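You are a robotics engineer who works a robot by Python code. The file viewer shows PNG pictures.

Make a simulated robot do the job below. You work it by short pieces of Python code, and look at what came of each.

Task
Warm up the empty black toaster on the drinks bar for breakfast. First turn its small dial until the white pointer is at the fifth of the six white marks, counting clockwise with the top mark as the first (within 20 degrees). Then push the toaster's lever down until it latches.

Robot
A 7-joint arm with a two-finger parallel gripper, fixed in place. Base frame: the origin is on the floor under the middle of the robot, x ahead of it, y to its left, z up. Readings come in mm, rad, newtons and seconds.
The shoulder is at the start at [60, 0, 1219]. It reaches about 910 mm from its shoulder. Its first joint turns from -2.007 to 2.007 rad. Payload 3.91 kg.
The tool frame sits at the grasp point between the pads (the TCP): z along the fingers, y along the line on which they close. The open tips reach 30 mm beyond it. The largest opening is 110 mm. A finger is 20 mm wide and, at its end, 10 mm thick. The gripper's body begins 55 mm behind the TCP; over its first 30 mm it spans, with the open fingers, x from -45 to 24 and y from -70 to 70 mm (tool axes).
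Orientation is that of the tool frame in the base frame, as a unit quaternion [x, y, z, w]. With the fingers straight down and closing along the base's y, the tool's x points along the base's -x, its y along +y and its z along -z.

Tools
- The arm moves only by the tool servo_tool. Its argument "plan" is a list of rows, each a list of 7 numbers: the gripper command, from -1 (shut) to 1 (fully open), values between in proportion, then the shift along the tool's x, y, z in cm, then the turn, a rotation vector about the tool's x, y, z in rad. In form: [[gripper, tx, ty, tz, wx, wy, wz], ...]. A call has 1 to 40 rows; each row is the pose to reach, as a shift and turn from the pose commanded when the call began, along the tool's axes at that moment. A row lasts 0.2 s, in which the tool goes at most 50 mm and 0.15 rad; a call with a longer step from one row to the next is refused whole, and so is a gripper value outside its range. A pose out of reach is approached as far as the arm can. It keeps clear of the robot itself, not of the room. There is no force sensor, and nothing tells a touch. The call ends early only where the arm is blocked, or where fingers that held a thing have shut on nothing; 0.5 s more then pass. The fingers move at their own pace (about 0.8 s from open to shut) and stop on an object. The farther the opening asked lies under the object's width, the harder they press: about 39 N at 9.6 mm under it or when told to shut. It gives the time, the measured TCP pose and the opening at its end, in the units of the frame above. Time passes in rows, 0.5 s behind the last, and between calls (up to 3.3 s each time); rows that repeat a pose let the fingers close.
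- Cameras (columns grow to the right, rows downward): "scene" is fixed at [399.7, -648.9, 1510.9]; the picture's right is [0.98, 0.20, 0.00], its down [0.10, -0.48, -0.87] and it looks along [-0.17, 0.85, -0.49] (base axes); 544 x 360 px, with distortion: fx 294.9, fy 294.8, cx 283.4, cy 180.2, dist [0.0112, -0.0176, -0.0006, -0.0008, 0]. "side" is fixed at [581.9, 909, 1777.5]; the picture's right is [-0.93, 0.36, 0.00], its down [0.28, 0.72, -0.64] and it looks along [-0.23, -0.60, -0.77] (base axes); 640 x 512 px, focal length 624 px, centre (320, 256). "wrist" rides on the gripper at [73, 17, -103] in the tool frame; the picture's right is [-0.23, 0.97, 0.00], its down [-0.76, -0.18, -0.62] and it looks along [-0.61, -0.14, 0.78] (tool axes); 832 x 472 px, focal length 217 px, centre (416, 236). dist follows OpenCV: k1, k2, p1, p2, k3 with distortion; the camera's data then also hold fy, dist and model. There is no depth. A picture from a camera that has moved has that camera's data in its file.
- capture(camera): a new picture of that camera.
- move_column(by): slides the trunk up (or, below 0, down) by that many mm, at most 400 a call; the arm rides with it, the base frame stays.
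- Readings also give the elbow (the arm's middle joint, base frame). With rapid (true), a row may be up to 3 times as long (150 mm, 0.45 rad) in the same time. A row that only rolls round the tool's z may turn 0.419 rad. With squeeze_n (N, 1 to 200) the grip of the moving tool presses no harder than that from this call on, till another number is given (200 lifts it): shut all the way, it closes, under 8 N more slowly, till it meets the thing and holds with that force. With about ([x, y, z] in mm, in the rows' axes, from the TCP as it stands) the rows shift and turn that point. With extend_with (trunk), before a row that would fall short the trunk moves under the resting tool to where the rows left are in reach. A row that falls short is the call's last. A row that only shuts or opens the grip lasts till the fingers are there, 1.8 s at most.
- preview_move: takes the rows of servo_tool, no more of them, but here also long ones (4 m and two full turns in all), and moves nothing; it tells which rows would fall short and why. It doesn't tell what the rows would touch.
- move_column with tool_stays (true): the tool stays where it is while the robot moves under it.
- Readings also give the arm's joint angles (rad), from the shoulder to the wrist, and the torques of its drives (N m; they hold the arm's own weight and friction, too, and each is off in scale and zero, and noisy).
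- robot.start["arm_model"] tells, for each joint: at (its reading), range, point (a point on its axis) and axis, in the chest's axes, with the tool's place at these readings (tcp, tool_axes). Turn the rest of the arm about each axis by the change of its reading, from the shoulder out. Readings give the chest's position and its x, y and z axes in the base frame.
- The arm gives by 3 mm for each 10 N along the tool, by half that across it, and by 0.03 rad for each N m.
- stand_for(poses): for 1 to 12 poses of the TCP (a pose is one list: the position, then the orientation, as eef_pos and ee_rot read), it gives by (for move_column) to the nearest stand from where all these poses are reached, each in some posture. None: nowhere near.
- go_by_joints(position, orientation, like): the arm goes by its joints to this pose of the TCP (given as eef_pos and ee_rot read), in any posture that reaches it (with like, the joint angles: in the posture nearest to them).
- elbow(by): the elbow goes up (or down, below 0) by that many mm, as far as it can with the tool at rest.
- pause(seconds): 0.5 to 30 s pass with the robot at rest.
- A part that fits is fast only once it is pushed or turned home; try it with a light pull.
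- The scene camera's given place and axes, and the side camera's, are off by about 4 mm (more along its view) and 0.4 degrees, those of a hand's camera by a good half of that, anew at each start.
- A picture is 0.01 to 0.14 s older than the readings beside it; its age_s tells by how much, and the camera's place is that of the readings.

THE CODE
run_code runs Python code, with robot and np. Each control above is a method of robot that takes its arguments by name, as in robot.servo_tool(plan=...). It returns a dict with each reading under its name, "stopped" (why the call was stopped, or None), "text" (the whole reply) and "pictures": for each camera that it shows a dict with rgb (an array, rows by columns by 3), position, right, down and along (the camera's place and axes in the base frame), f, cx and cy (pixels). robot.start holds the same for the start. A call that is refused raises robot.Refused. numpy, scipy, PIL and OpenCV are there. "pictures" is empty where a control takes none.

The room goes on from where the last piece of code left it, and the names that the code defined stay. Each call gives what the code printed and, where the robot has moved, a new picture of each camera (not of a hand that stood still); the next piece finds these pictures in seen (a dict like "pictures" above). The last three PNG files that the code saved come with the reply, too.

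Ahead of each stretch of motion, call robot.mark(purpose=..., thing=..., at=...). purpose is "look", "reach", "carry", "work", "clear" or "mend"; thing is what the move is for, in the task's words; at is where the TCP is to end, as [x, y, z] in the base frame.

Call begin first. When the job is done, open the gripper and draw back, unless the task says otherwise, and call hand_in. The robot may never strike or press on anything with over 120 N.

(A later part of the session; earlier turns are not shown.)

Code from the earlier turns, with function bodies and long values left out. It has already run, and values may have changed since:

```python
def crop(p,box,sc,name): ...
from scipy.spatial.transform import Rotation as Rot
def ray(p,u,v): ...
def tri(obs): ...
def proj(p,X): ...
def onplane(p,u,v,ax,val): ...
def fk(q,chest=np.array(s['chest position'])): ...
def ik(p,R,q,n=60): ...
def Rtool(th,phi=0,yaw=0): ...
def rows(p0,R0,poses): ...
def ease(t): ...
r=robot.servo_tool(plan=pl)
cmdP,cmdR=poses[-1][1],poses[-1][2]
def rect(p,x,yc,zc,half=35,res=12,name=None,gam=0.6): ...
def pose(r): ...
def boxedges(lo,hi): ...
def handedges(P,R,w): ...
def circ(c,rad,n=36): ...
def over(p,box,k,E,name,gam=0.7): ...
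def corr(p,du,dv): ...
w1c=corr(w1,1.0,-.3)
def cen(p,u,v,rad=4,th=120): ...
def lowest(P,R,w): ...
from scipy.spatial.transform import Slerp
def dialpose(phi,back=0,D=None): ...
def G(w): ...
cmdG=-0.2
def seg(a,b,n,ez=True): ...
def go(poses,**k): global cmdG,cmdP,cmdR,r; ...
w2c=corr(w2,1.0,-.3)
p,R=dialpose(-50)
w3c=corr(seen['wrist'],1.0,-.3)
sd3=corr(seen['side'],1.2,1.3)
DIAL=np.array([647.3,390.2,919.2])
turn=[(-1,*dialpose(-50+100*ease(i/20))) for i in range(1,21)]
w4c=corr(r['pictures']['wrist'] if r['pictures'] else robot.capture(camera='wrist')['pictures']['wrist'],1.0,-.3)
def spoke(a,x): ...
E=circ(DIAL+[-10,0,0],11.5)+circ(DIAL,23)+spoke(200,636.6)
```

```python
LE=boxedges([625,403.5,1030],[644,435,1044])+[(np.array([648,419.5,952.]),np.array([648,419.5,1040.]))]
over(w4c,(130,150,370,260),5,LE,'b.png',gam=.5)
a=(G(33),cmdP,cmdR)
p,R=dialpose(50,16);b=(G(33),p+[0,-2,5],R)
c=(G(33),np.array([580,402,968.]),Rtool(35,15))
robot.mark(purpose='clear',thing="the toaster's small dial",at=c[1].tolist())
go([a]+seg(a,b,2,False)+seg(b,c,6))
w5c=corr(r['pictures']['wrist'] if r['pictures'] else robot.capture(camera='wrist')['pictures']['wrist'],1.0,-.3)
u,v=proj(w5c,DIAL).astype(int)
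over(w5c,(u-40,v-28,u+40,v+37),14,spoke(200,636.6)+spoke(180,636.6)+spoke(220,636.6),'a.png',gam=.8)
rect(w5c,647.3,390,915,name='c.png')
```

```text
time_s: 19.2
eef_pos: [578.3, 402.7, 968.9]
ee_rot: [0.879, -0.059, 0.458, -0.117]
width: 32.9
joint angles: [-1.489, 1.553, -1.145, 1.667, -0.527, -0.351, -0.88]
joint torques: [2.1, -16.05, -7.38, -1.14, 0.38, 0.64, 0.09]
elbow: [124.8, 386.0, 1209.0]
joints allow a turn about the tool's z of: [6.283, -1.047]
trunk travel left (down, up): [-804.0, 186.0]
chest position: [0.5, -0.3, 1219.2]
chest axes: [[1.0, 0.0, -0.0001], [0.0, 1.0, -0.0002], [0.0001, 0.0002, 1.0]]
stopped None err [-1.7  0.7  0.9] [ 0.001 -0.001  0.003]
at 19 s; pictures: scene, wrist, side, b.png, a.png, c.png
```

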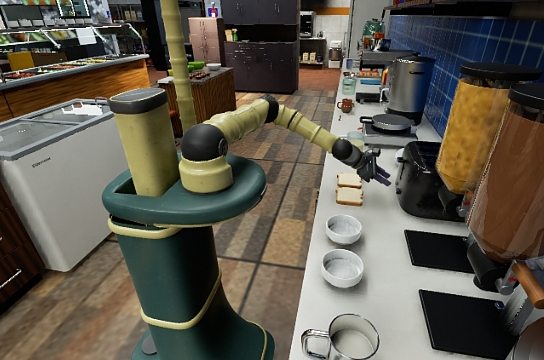

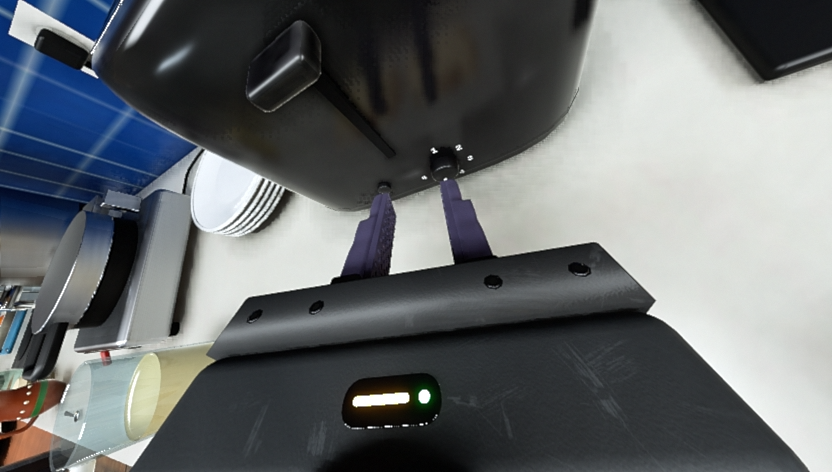

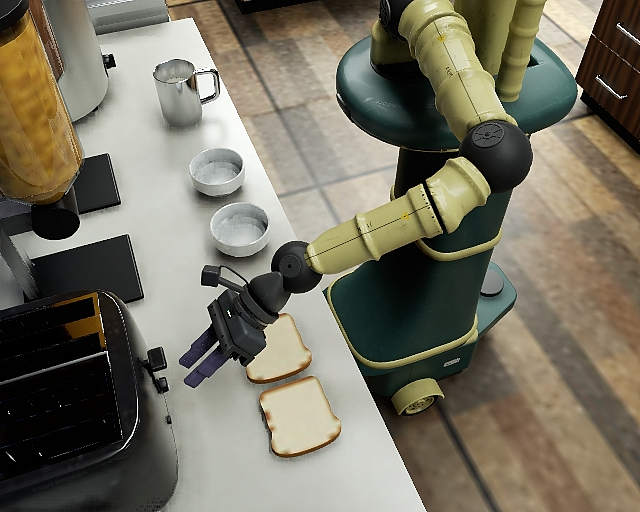

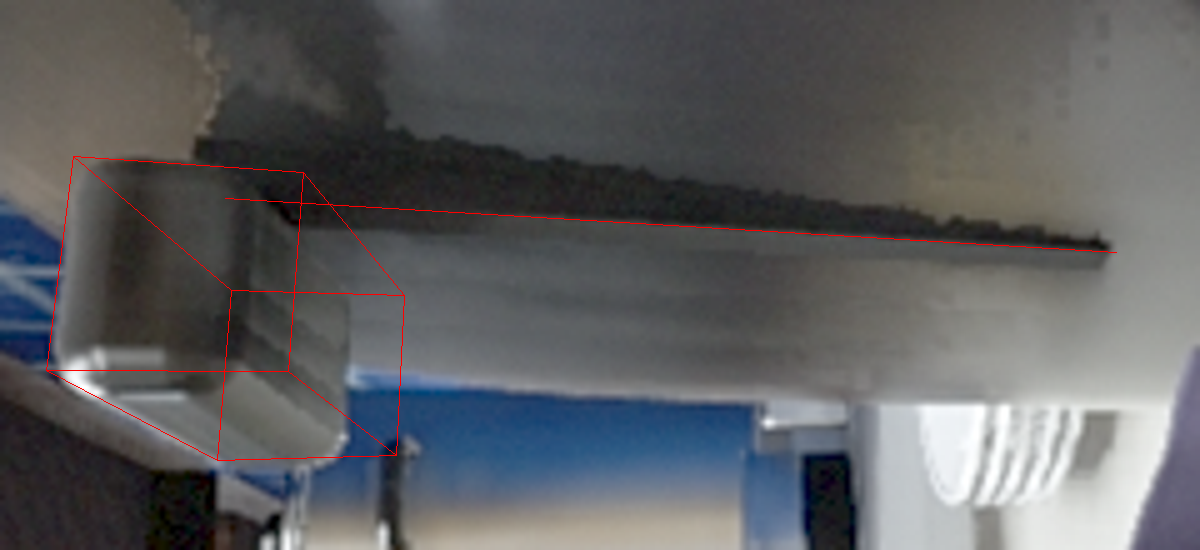

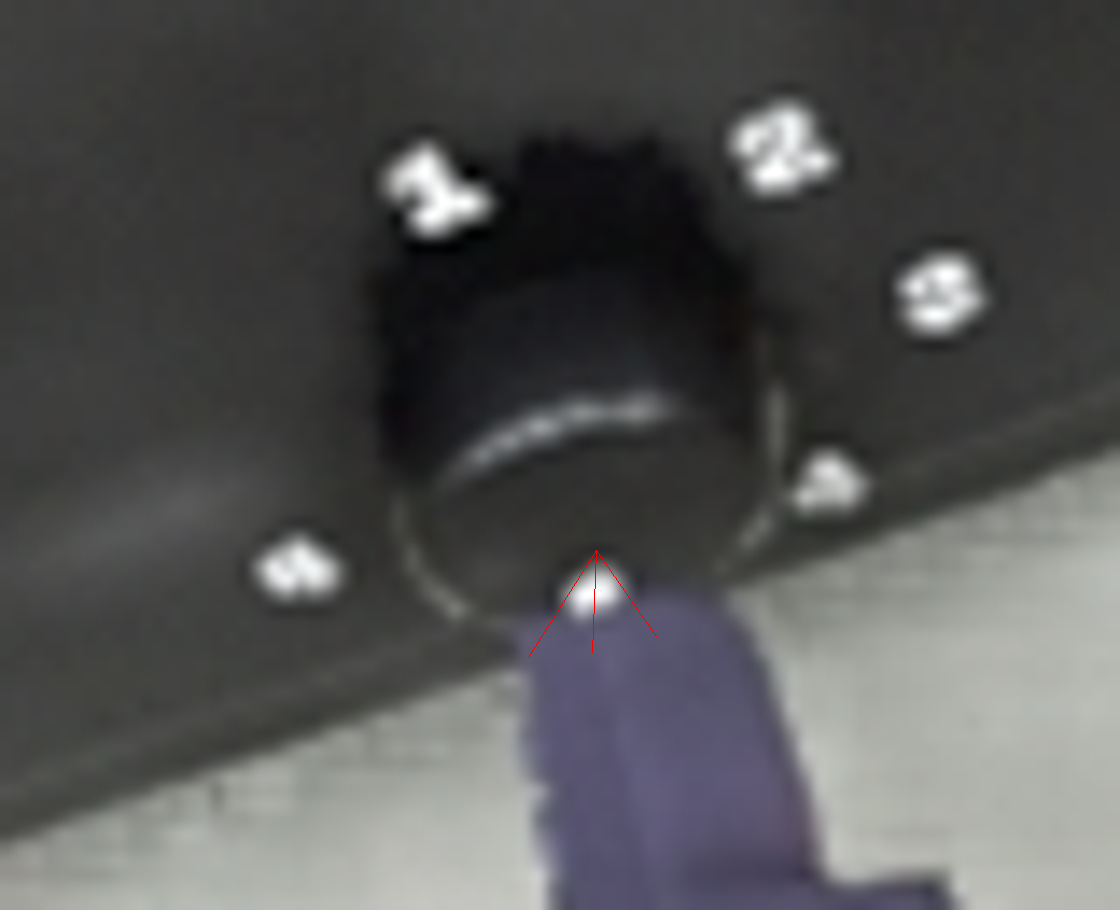

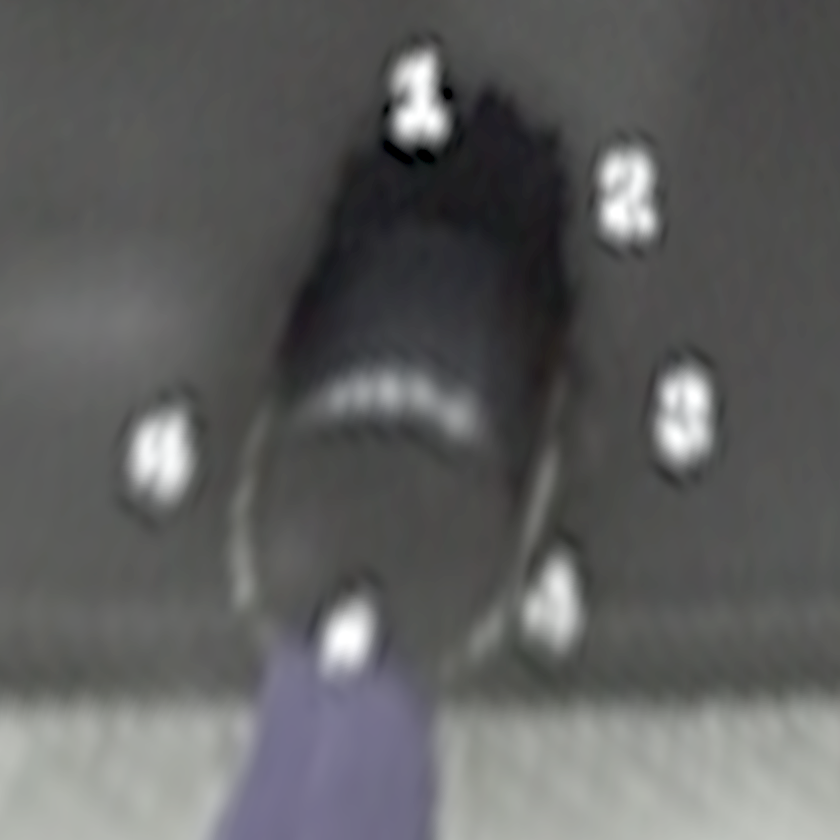

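```python
RL=Rtool(35,0);PL=np.array([613.2,419.3,1078.])
B=[cmdP.copy(),np.array([572,412,1050.]),np.array([580,419.3,1098.]),PL]
sl=Slerp([0,1],Rot.from_matrix([cmdR,RL]));ps=[]
for i in range(1,10):
    t=min(1,ease(i/9));p=(1-t)**3*B[0]+3*t*(1-t)**2*B[1]+3*t*t*(1-t)*B[2]+t**3*B[3]
    R=sl(min(1,t*1.3)).as_matrix();ps.append((max(-1,cmdG-0.9*t),p,R))
    print((p+R@[10,0,30]).round(),(p+R@[-10,0,30]).round())
dn=[(-1,PL-[0,0,10*i],RL) for i in range(1,11)]
t=robot.preview_move(plan=rows(cmdP,cmdR,ps+dn))['text'];print(t)
assert 'every row' in t
robot.mark(purpose='reach',thing="the toaster's lever",at=PL.tolist())
go(ps)
def pics():
    P=r['pictures'] or {k:robot.capture(camera=k)['pictures'][k] for k in('wrist','side','scene')}
    return corr(P['wrist'],1,-.3),corr(P['side'],1.2,1.3),corr(P['scene'],.2,.7)
w,d,c=pics();rfree=r
over(w,(330,90,500,260),6,boxedges([624.5,403.5,1033],[644,435,1044]),'a.png')
over(d,(120,310,220,410),9,[],'b.png');over(c,(365,130,425,200),14,[],'c.png')
```

```text
[609. 406. 977.] [597. 410. 961.]
[608. 409. 999.] [596. 412. 983.]
[ 608.  412. 1022.] [ 596.  414. 1006.]
[ 610.  414. 1043.] [ 598.  416. 1027.]
[ 614.  416. 1060.] [ 602.  417. 1043.]
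[ 620.  418. 1070.] [ 609.  418. 1053.]
[ 628.  419. 1073.] [ 617.  419. 1057.]
[ 637.  419. 1072.] [ 625.  419. 1056.]
[ 644.  419. 1069.] [ 632.  419. 1053.]
every row is in reach
time_s: 21.3
eef_pos: [613.7, 418.3, 1078.0]
ee_rot: [0.886, -0.001, 0.463, -0.002]
width: 0.0
joint angles: [-1.243, 1.101, -0.728, 1.485, -0.99, 0.19, -1.148]
joint torques: [2.35, -16.94, -3.73, -4.74, -0.37, 0.73, 0.08]
elbow: [201.6, 332.5, 1369.8]
joints allow a turn about the tool's z of: [6.109, -2.094]
trunk travel left (down, up): [-804.0, 186.0]
chest position: [0.6, -0.2, 1219.2]
chest axes: [[1.0, 0.0, -0.0002], [0.0, 1.0, -0.0003], [0.0002, 0.0003, 1.0]]
stopped None err [ 0.5 -1.   0. ] [ 0.004 -0.003  0.   ]
at 21 s; pictures: scene, wrist, side, a.png, b.png, c.png
```

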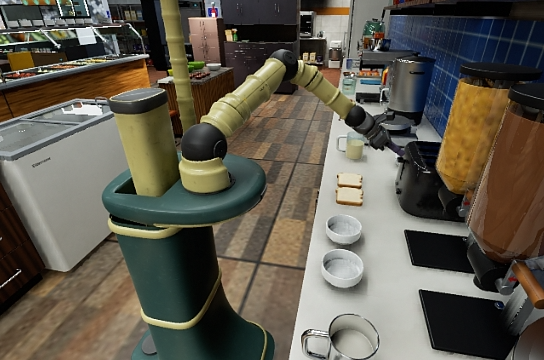

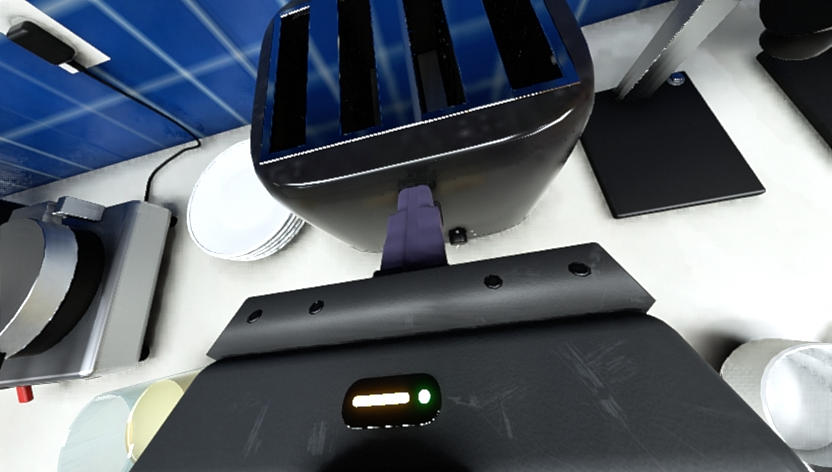

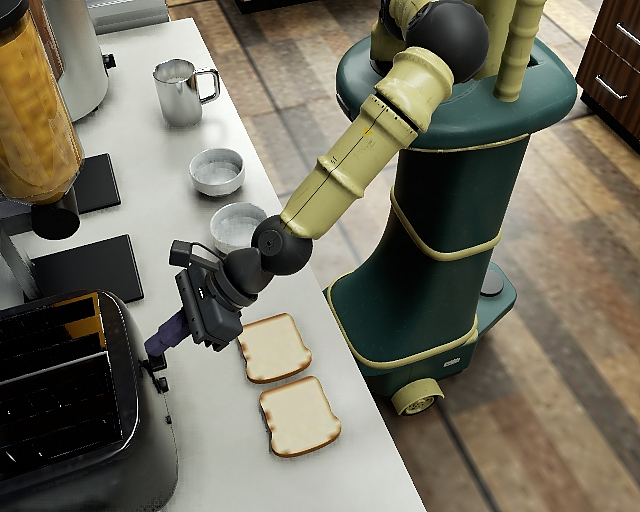

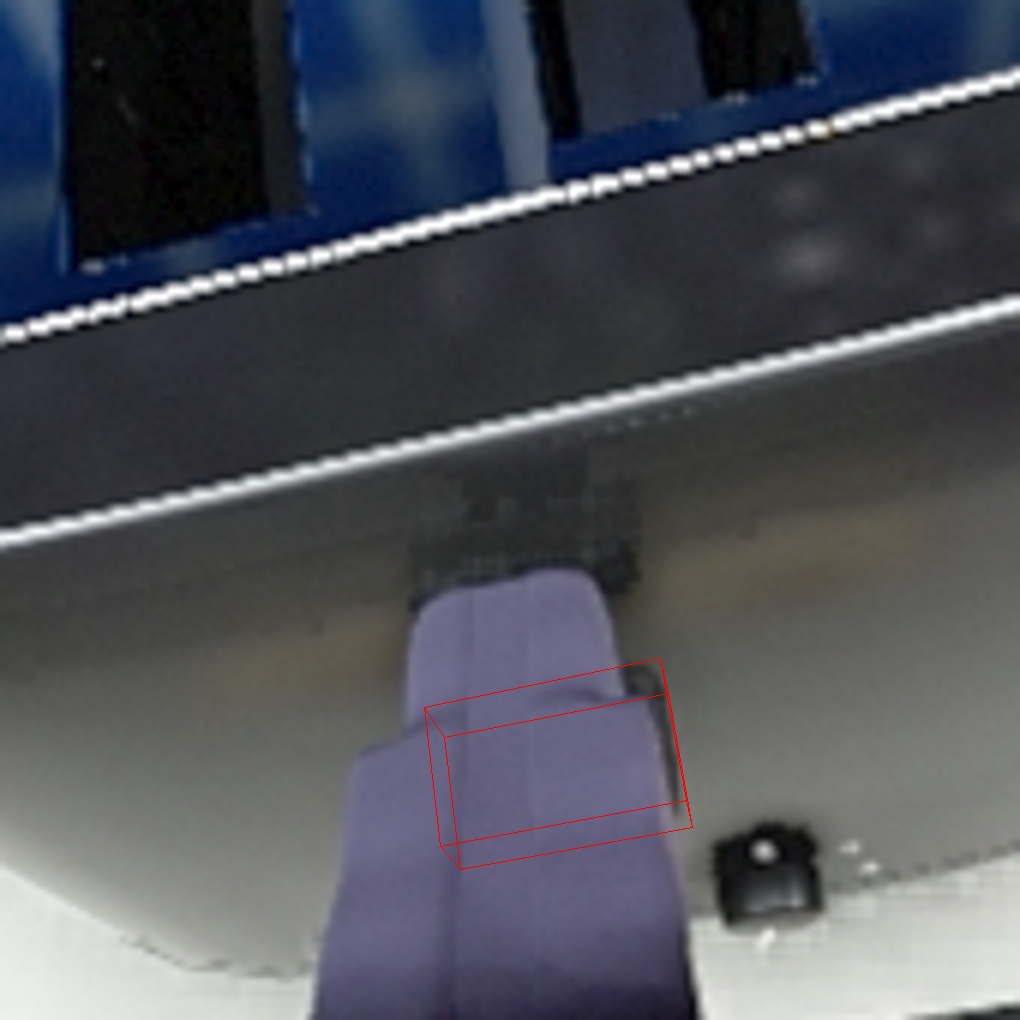

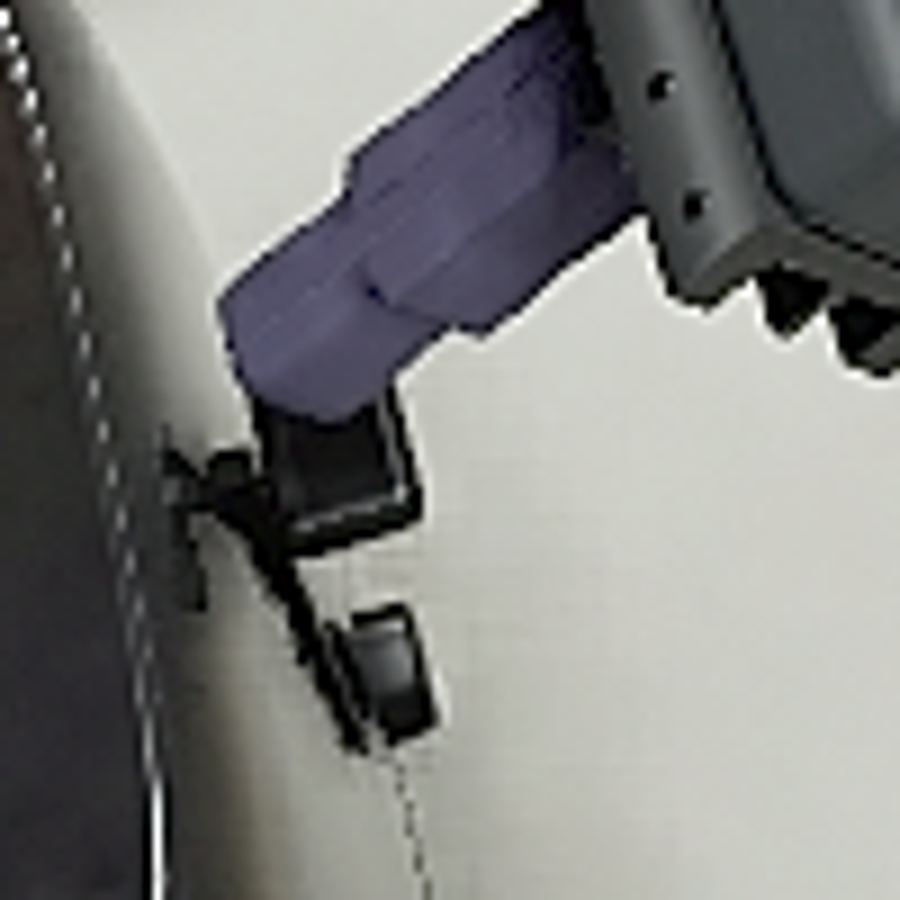

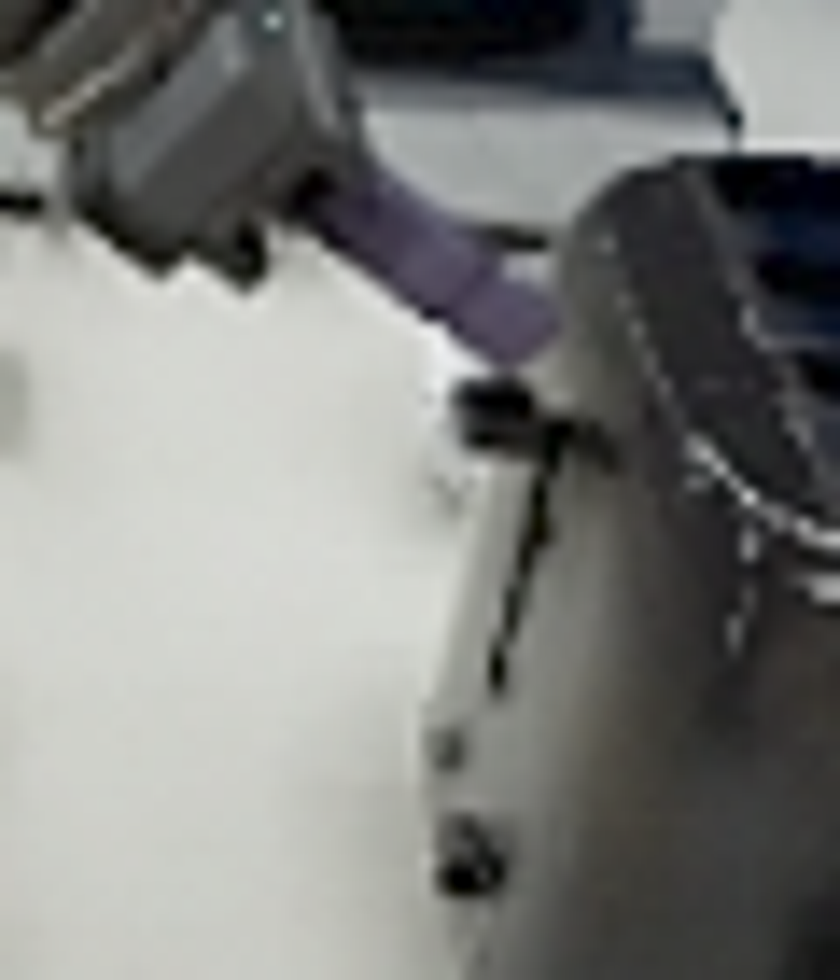

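```python
def show():
    w,d,c=pics()
    over(w,(330,110,520,270),6,[],'a.png');over(d,(120,320,220,420),9,[],'b.png');over(c,(365,140,425,205),14,[],'c.png')
p=np.array([613.0,419.5,1001.])
robot.mark(purpose='work',thing="the toaster's lever",at=[613,419.5,985])
go(seg((cmdG,cmdP,cmdR),(-1,p,RL),10));show()
```

```text
time_s: 23.8
eef_pos: [613.5, 419.4, 1001.8]
ee_rot: [0.886, -0.001, 0.463, -0.003]
width: 0.0
joint angles: [-1.292, 1.311, -0.84, 1.445, -0.951, 0.086, -0.997]
joint torques: [2.69, -17.73, -4.6, -4.5, -0.32, 0.93, 0.02]
elbow: [191.4, 360.9, 1294.9]
joints allow a turn about the tool's z of: [6.109, -2.269]
trunk travel left (down, up): [-804.0, 186.0]
chest position: [0.5, -0.4, 1219.2]
chest axes: [[1.0, 0.0, -0.0001], [0.0, 1.0, -0.0001], [0.0001, 0.0001, 1.0]]
stopped None err [ 0.5 -0.1  0.8] [ 0.006 -0.003  0.001]
at 24 s; pictures: scene, wrist, side, a.png, b.png, c.png
```

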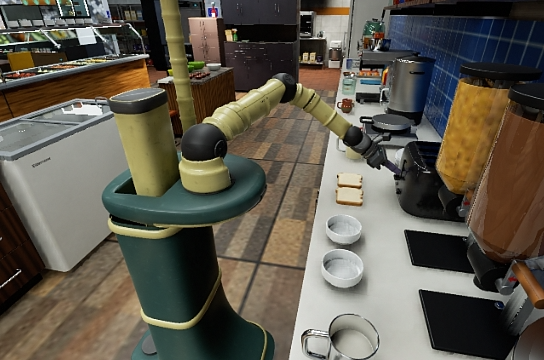

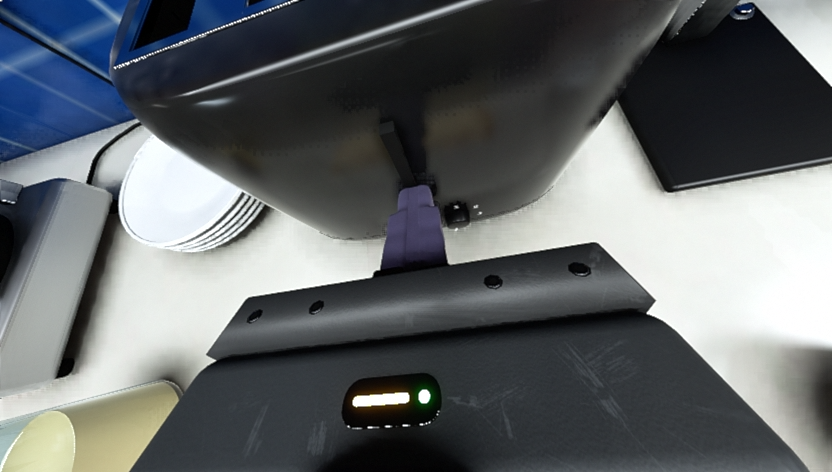

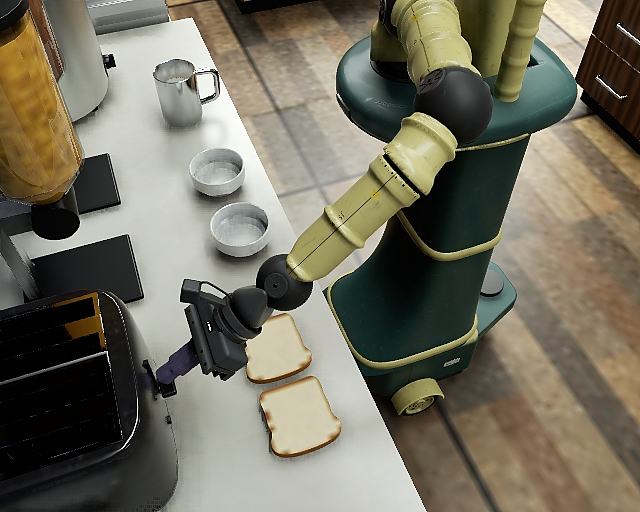

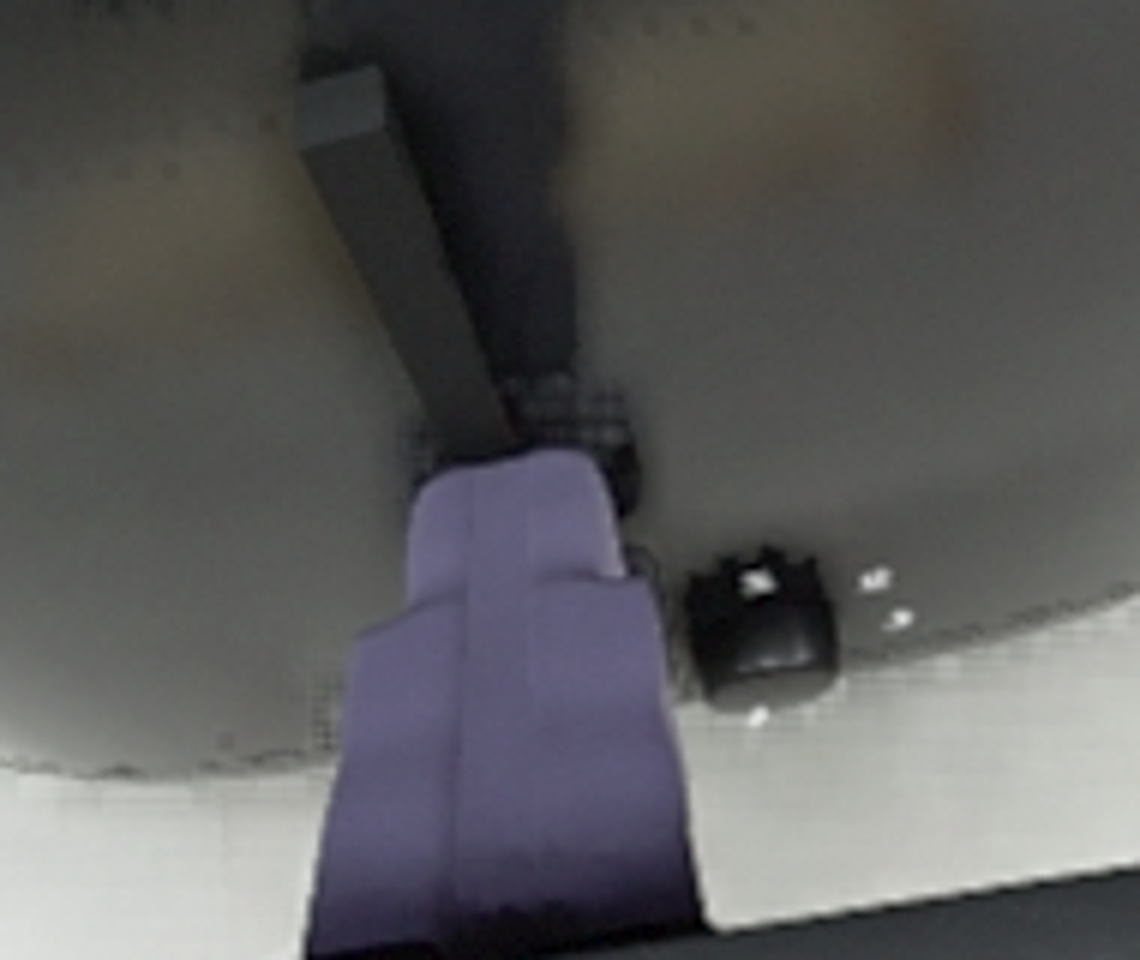

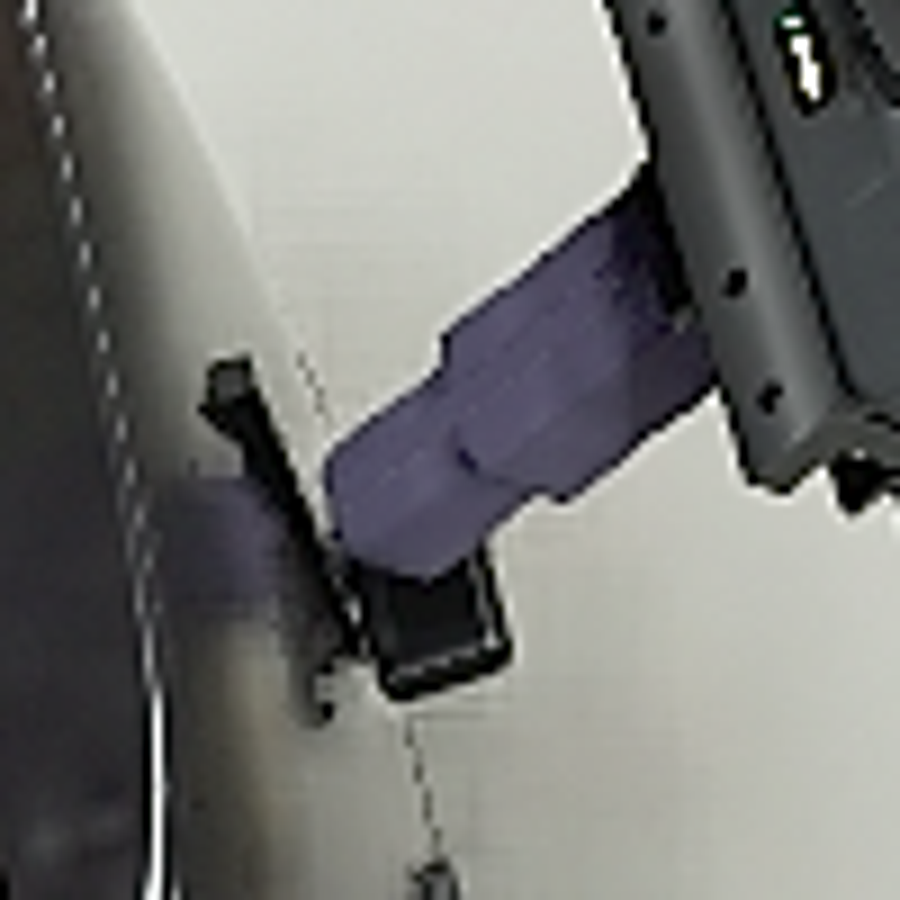

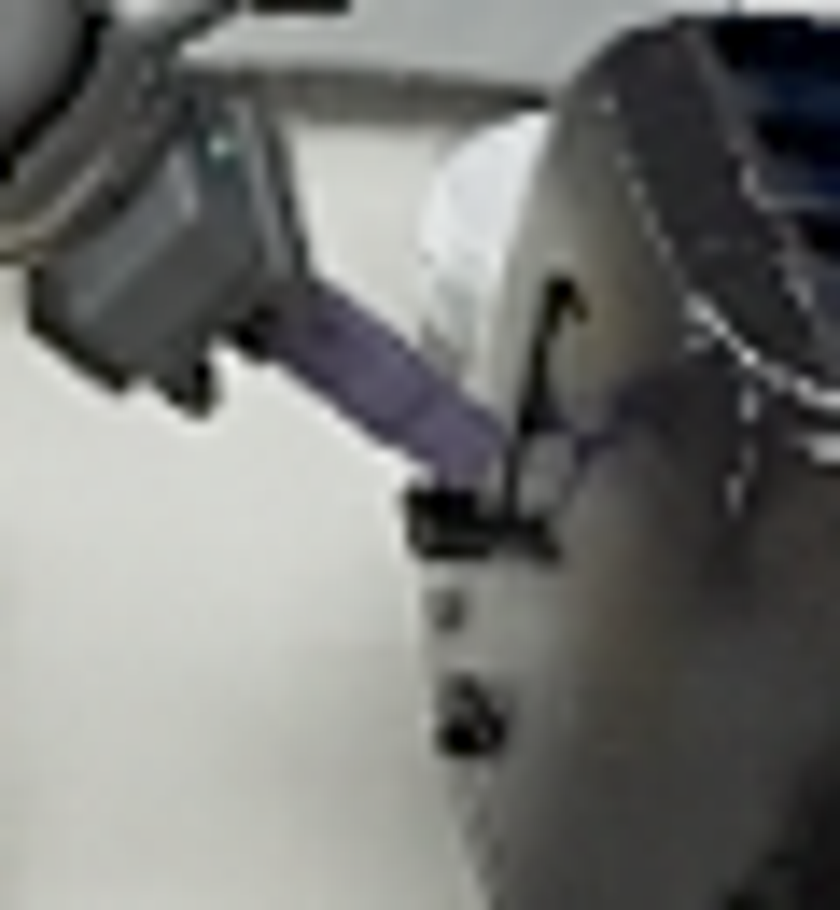

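```python
p=np.array([613.0,419.5,986.])
go(seg((cmdG,cmdP,cmdR),(-1,p,RL),4));show()
```

```text
time_s: 24.9
eef_pos: [611.8, 419.7, 992.4]
ee_rot: [0.884, 0.0, 0.467, 0.0]
width: 0.0
joint angles: [-1.299, 1.346, -0.855, 1.431, -0.941, 0.087, -0.979]
joint torques: [1.83, -12.14, -0.19, -0.72, -0.12, -0.34, 0.09]
elbow: [190.5, 359.7, 1283.9]
joints allow a turn about the tool's z of: [6.109, -2.269]
trunk travel left (down, up): [-804.0, 186.0]
chest position: [-0.7, -0.3, 1220.1]
chest axes: [[1.0, 0.0, 0.0007], [0.0, 1.0, 0.0005], [-0.0007, -0.0005, 1.0]]
stopped None err [-1.2  0.2  6.4] [-0.    -0.012  0.   ]
at 25 s; pictures: scene, wrist, side, a.png, b.png, c.png
```

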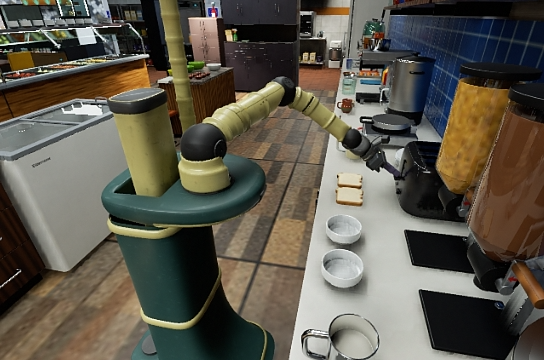

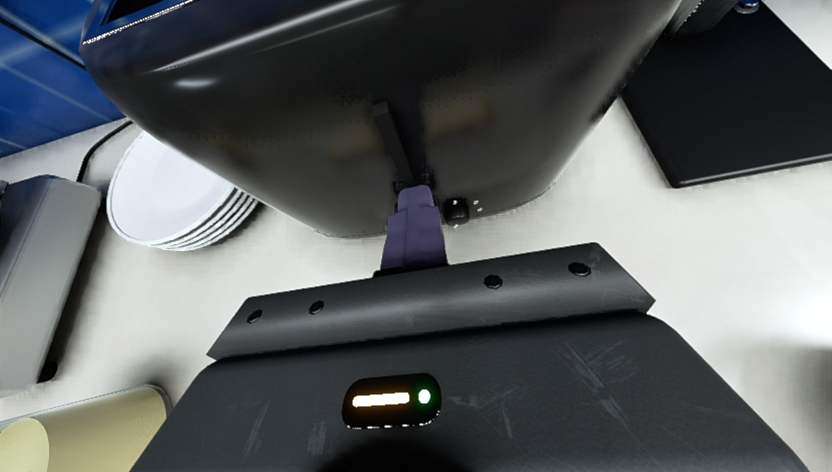

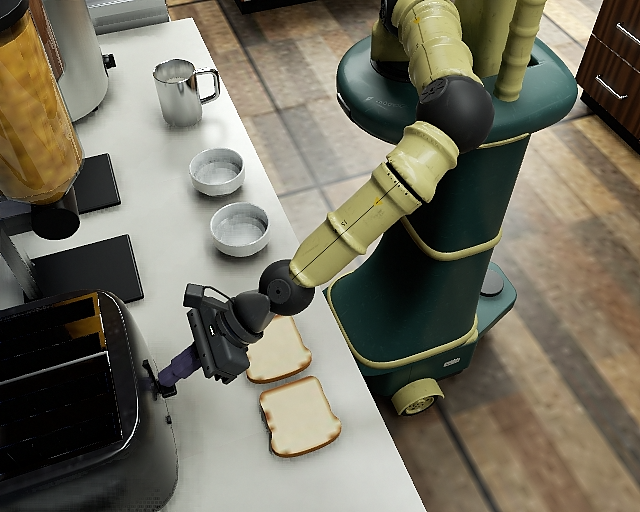

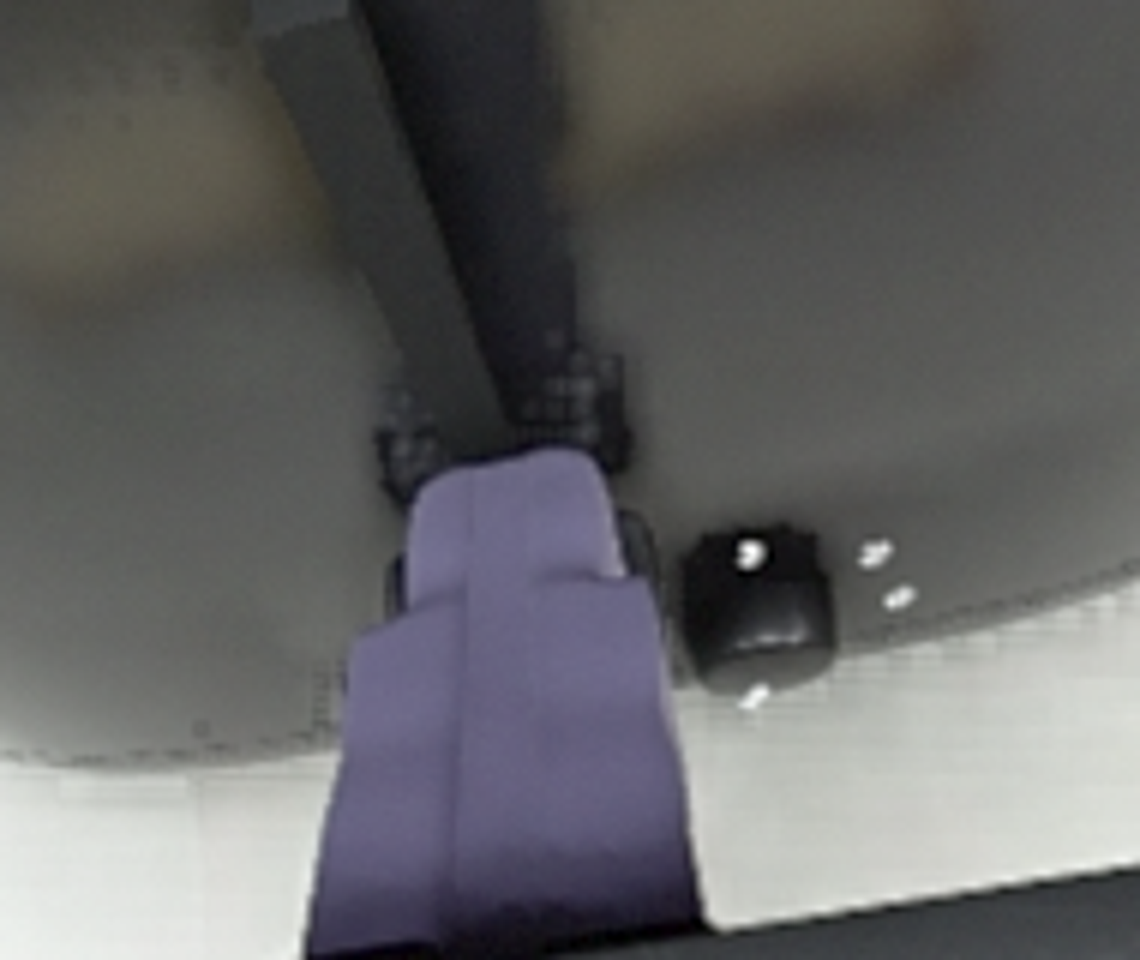

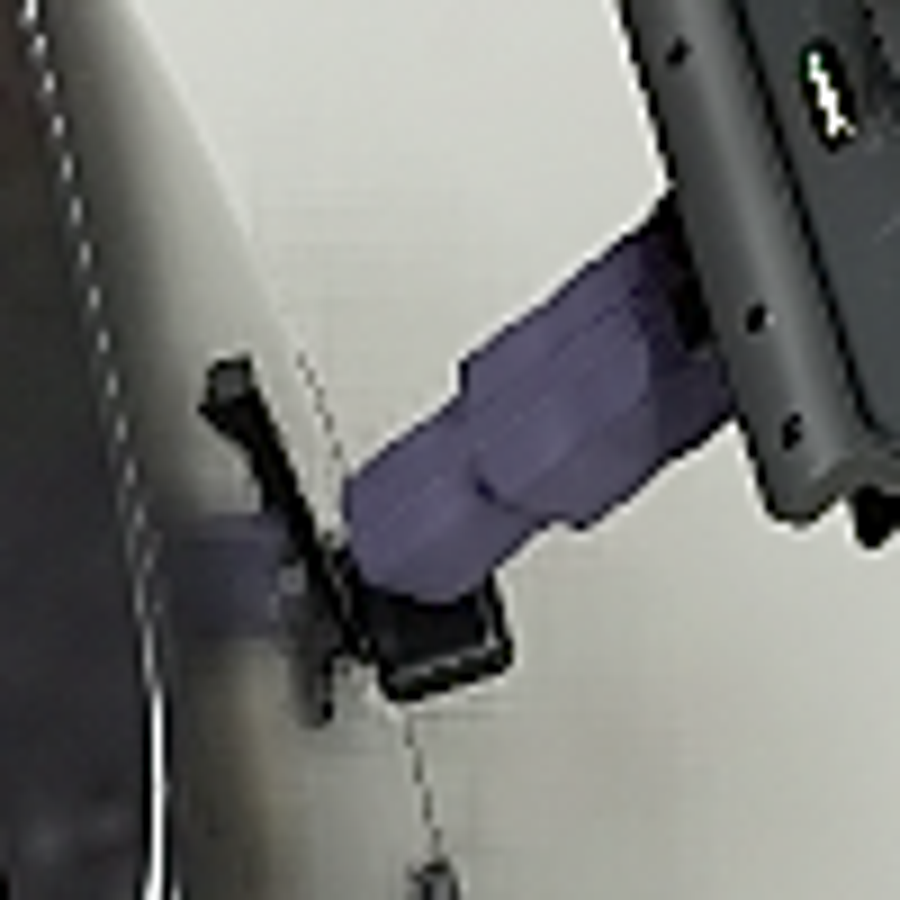

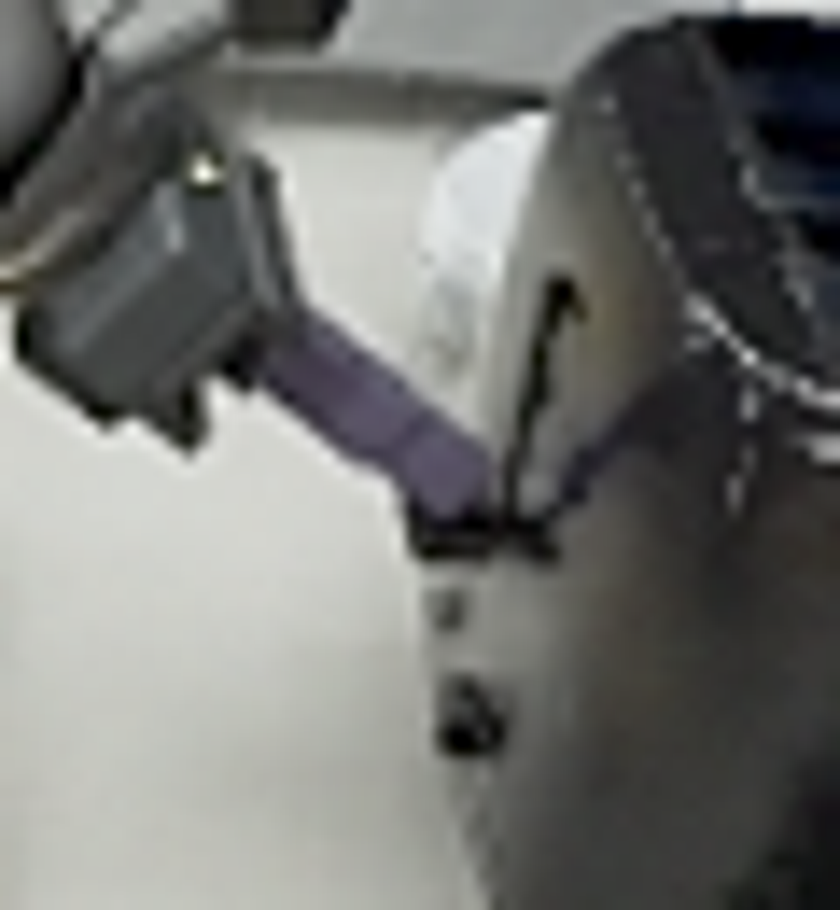

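```python
B=[cmdP.copy(),np.array([608,419.5,1030.]),np.array([510,419.5,1045.])]
ps=[]
for i in range(1,8):
    t=min(1,ease(i/7));ps.append((-1+2*max(0,(i-2)/5),(1-t)**2*B[0]+2*t*(1-t)*B[1]+t*t*B[2],RL))
robot.mark(purpose='clear',thing="the toaster's lever",at=B[2].tolist())
go(ps)
w,d,c=pics();u,v=proj(w,DIAL).astype(int)
over(w,(u-65,v-50,u+35,v+30),11,spoke(200,636.6),'a.png',gam=.8)
over(d,(0,280,220,500),4,[],'b.png');rect(w,647.3,390,915,name='c.png')
```

```text
time_s: 26.8
eef_pos: [510.5, 420.4, 1045.1]
ee_rot: [0.887, 0.0, 0.462, 0.001]
width: 110.1
joint angles: [-1.58, 1.206, -0.953, 1.754, -0.929, 0.051, -0.934]
joint torques: [2.54, -16.02, -5.19, -3.4, -0.35, 0.99, -0.02]
elbow: [84.8, 368.8, 1338.4]
joints allow a turn about the tool's z of: [6.109, -2.443]
trunk travel left (down, up): [-804.0, 186.0]
chest position: [0.9, 1.0, 1220.2]
chest axes: [[1.0, 0.0, -0.0003], [0.0, 1.0, -0.0002], [0.0003, 0.0002, 1.0]]
stopped None err [0.5 0.9 0.1] [-0.002 -0.    -0.001]
at 27 s; pictures: scene, wrist, side, a.png, b.png, c.png
```

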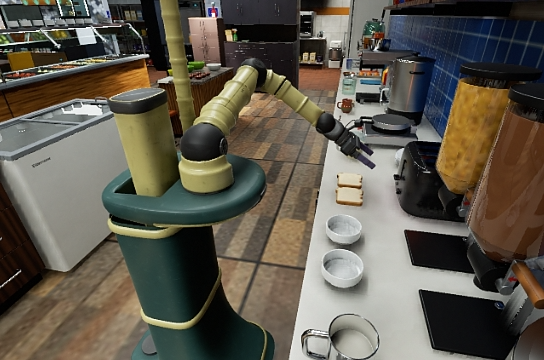

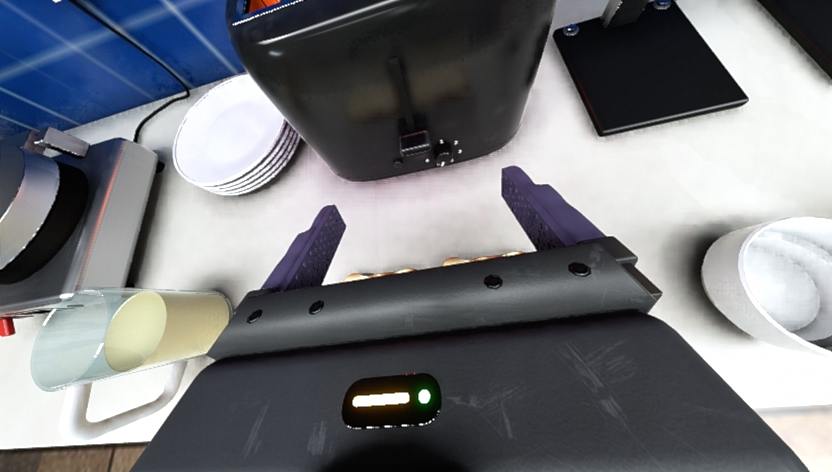

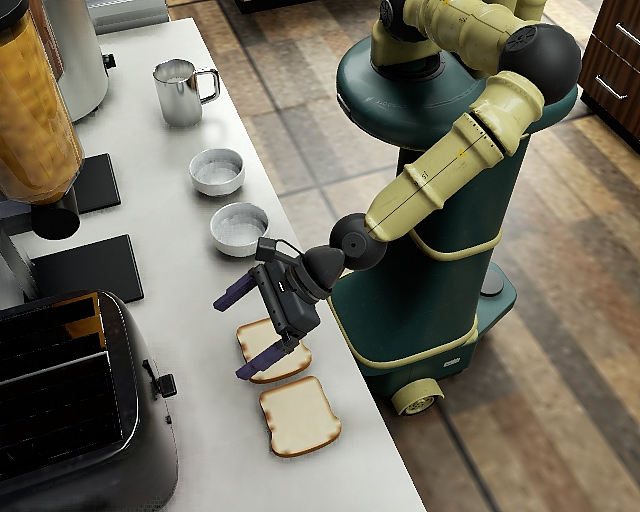

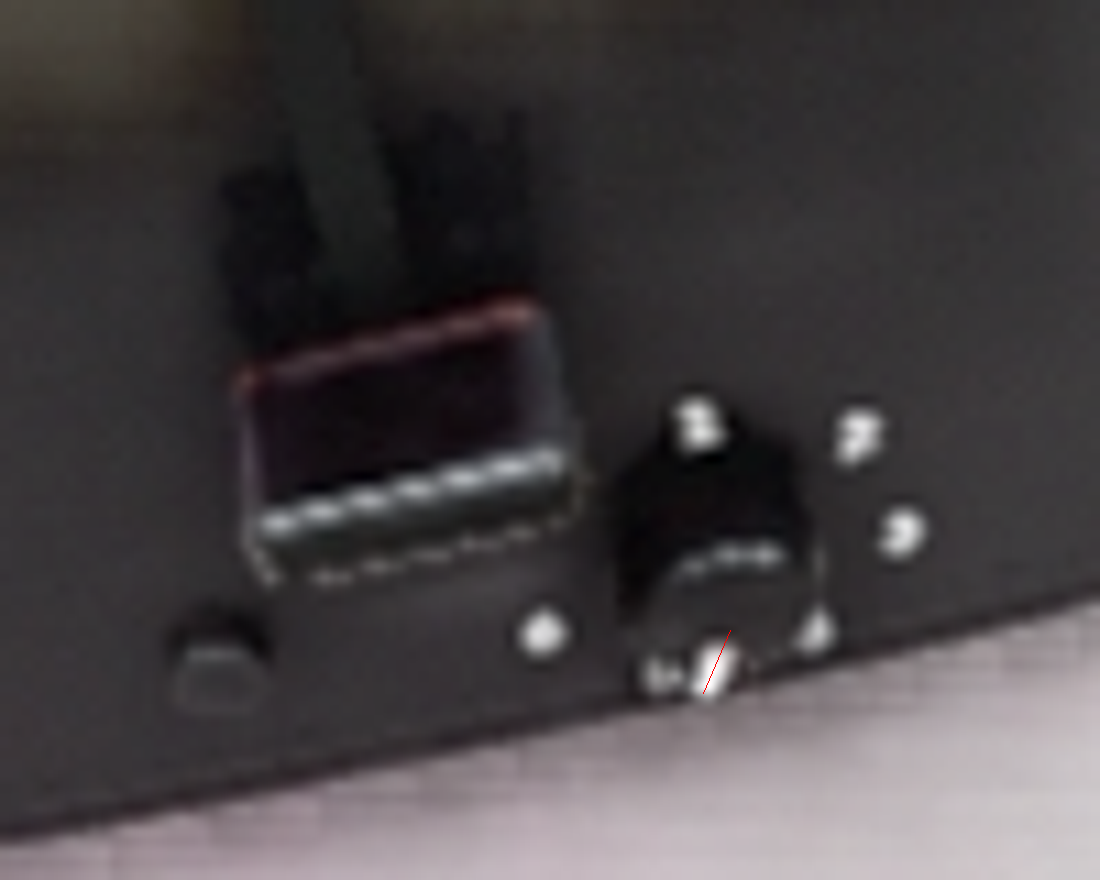

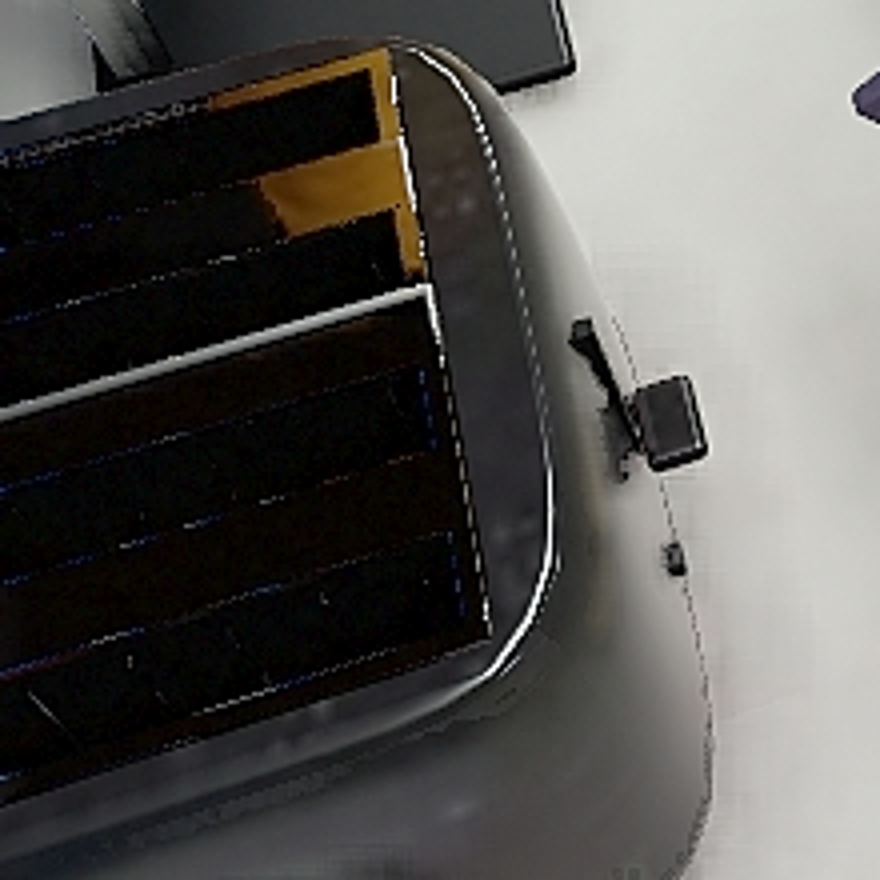

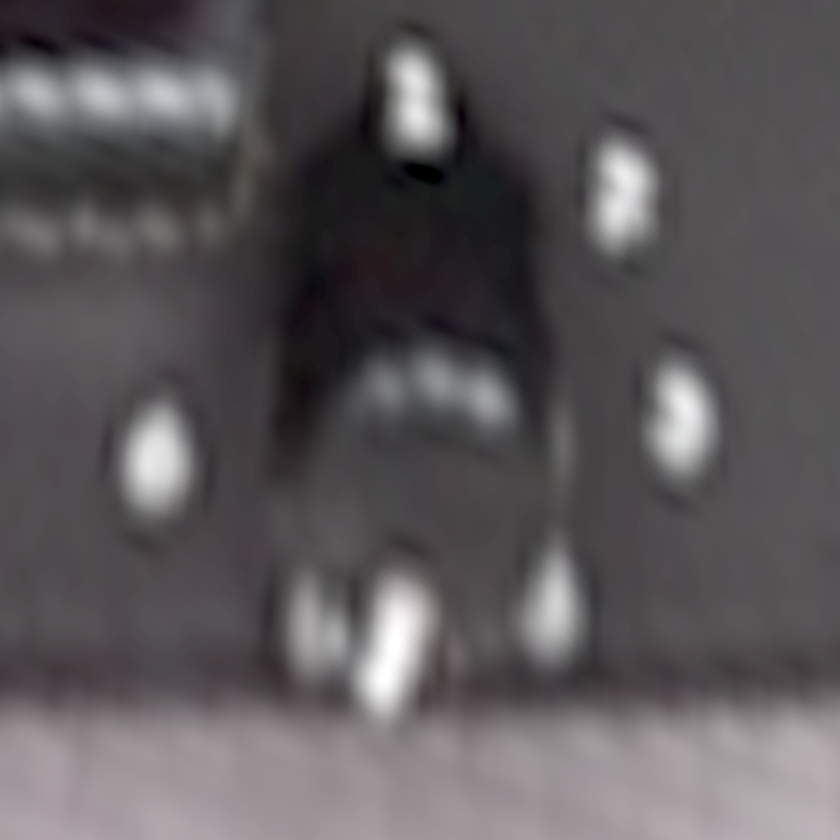

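Request:
hand_in()

```text
Handed in.
```

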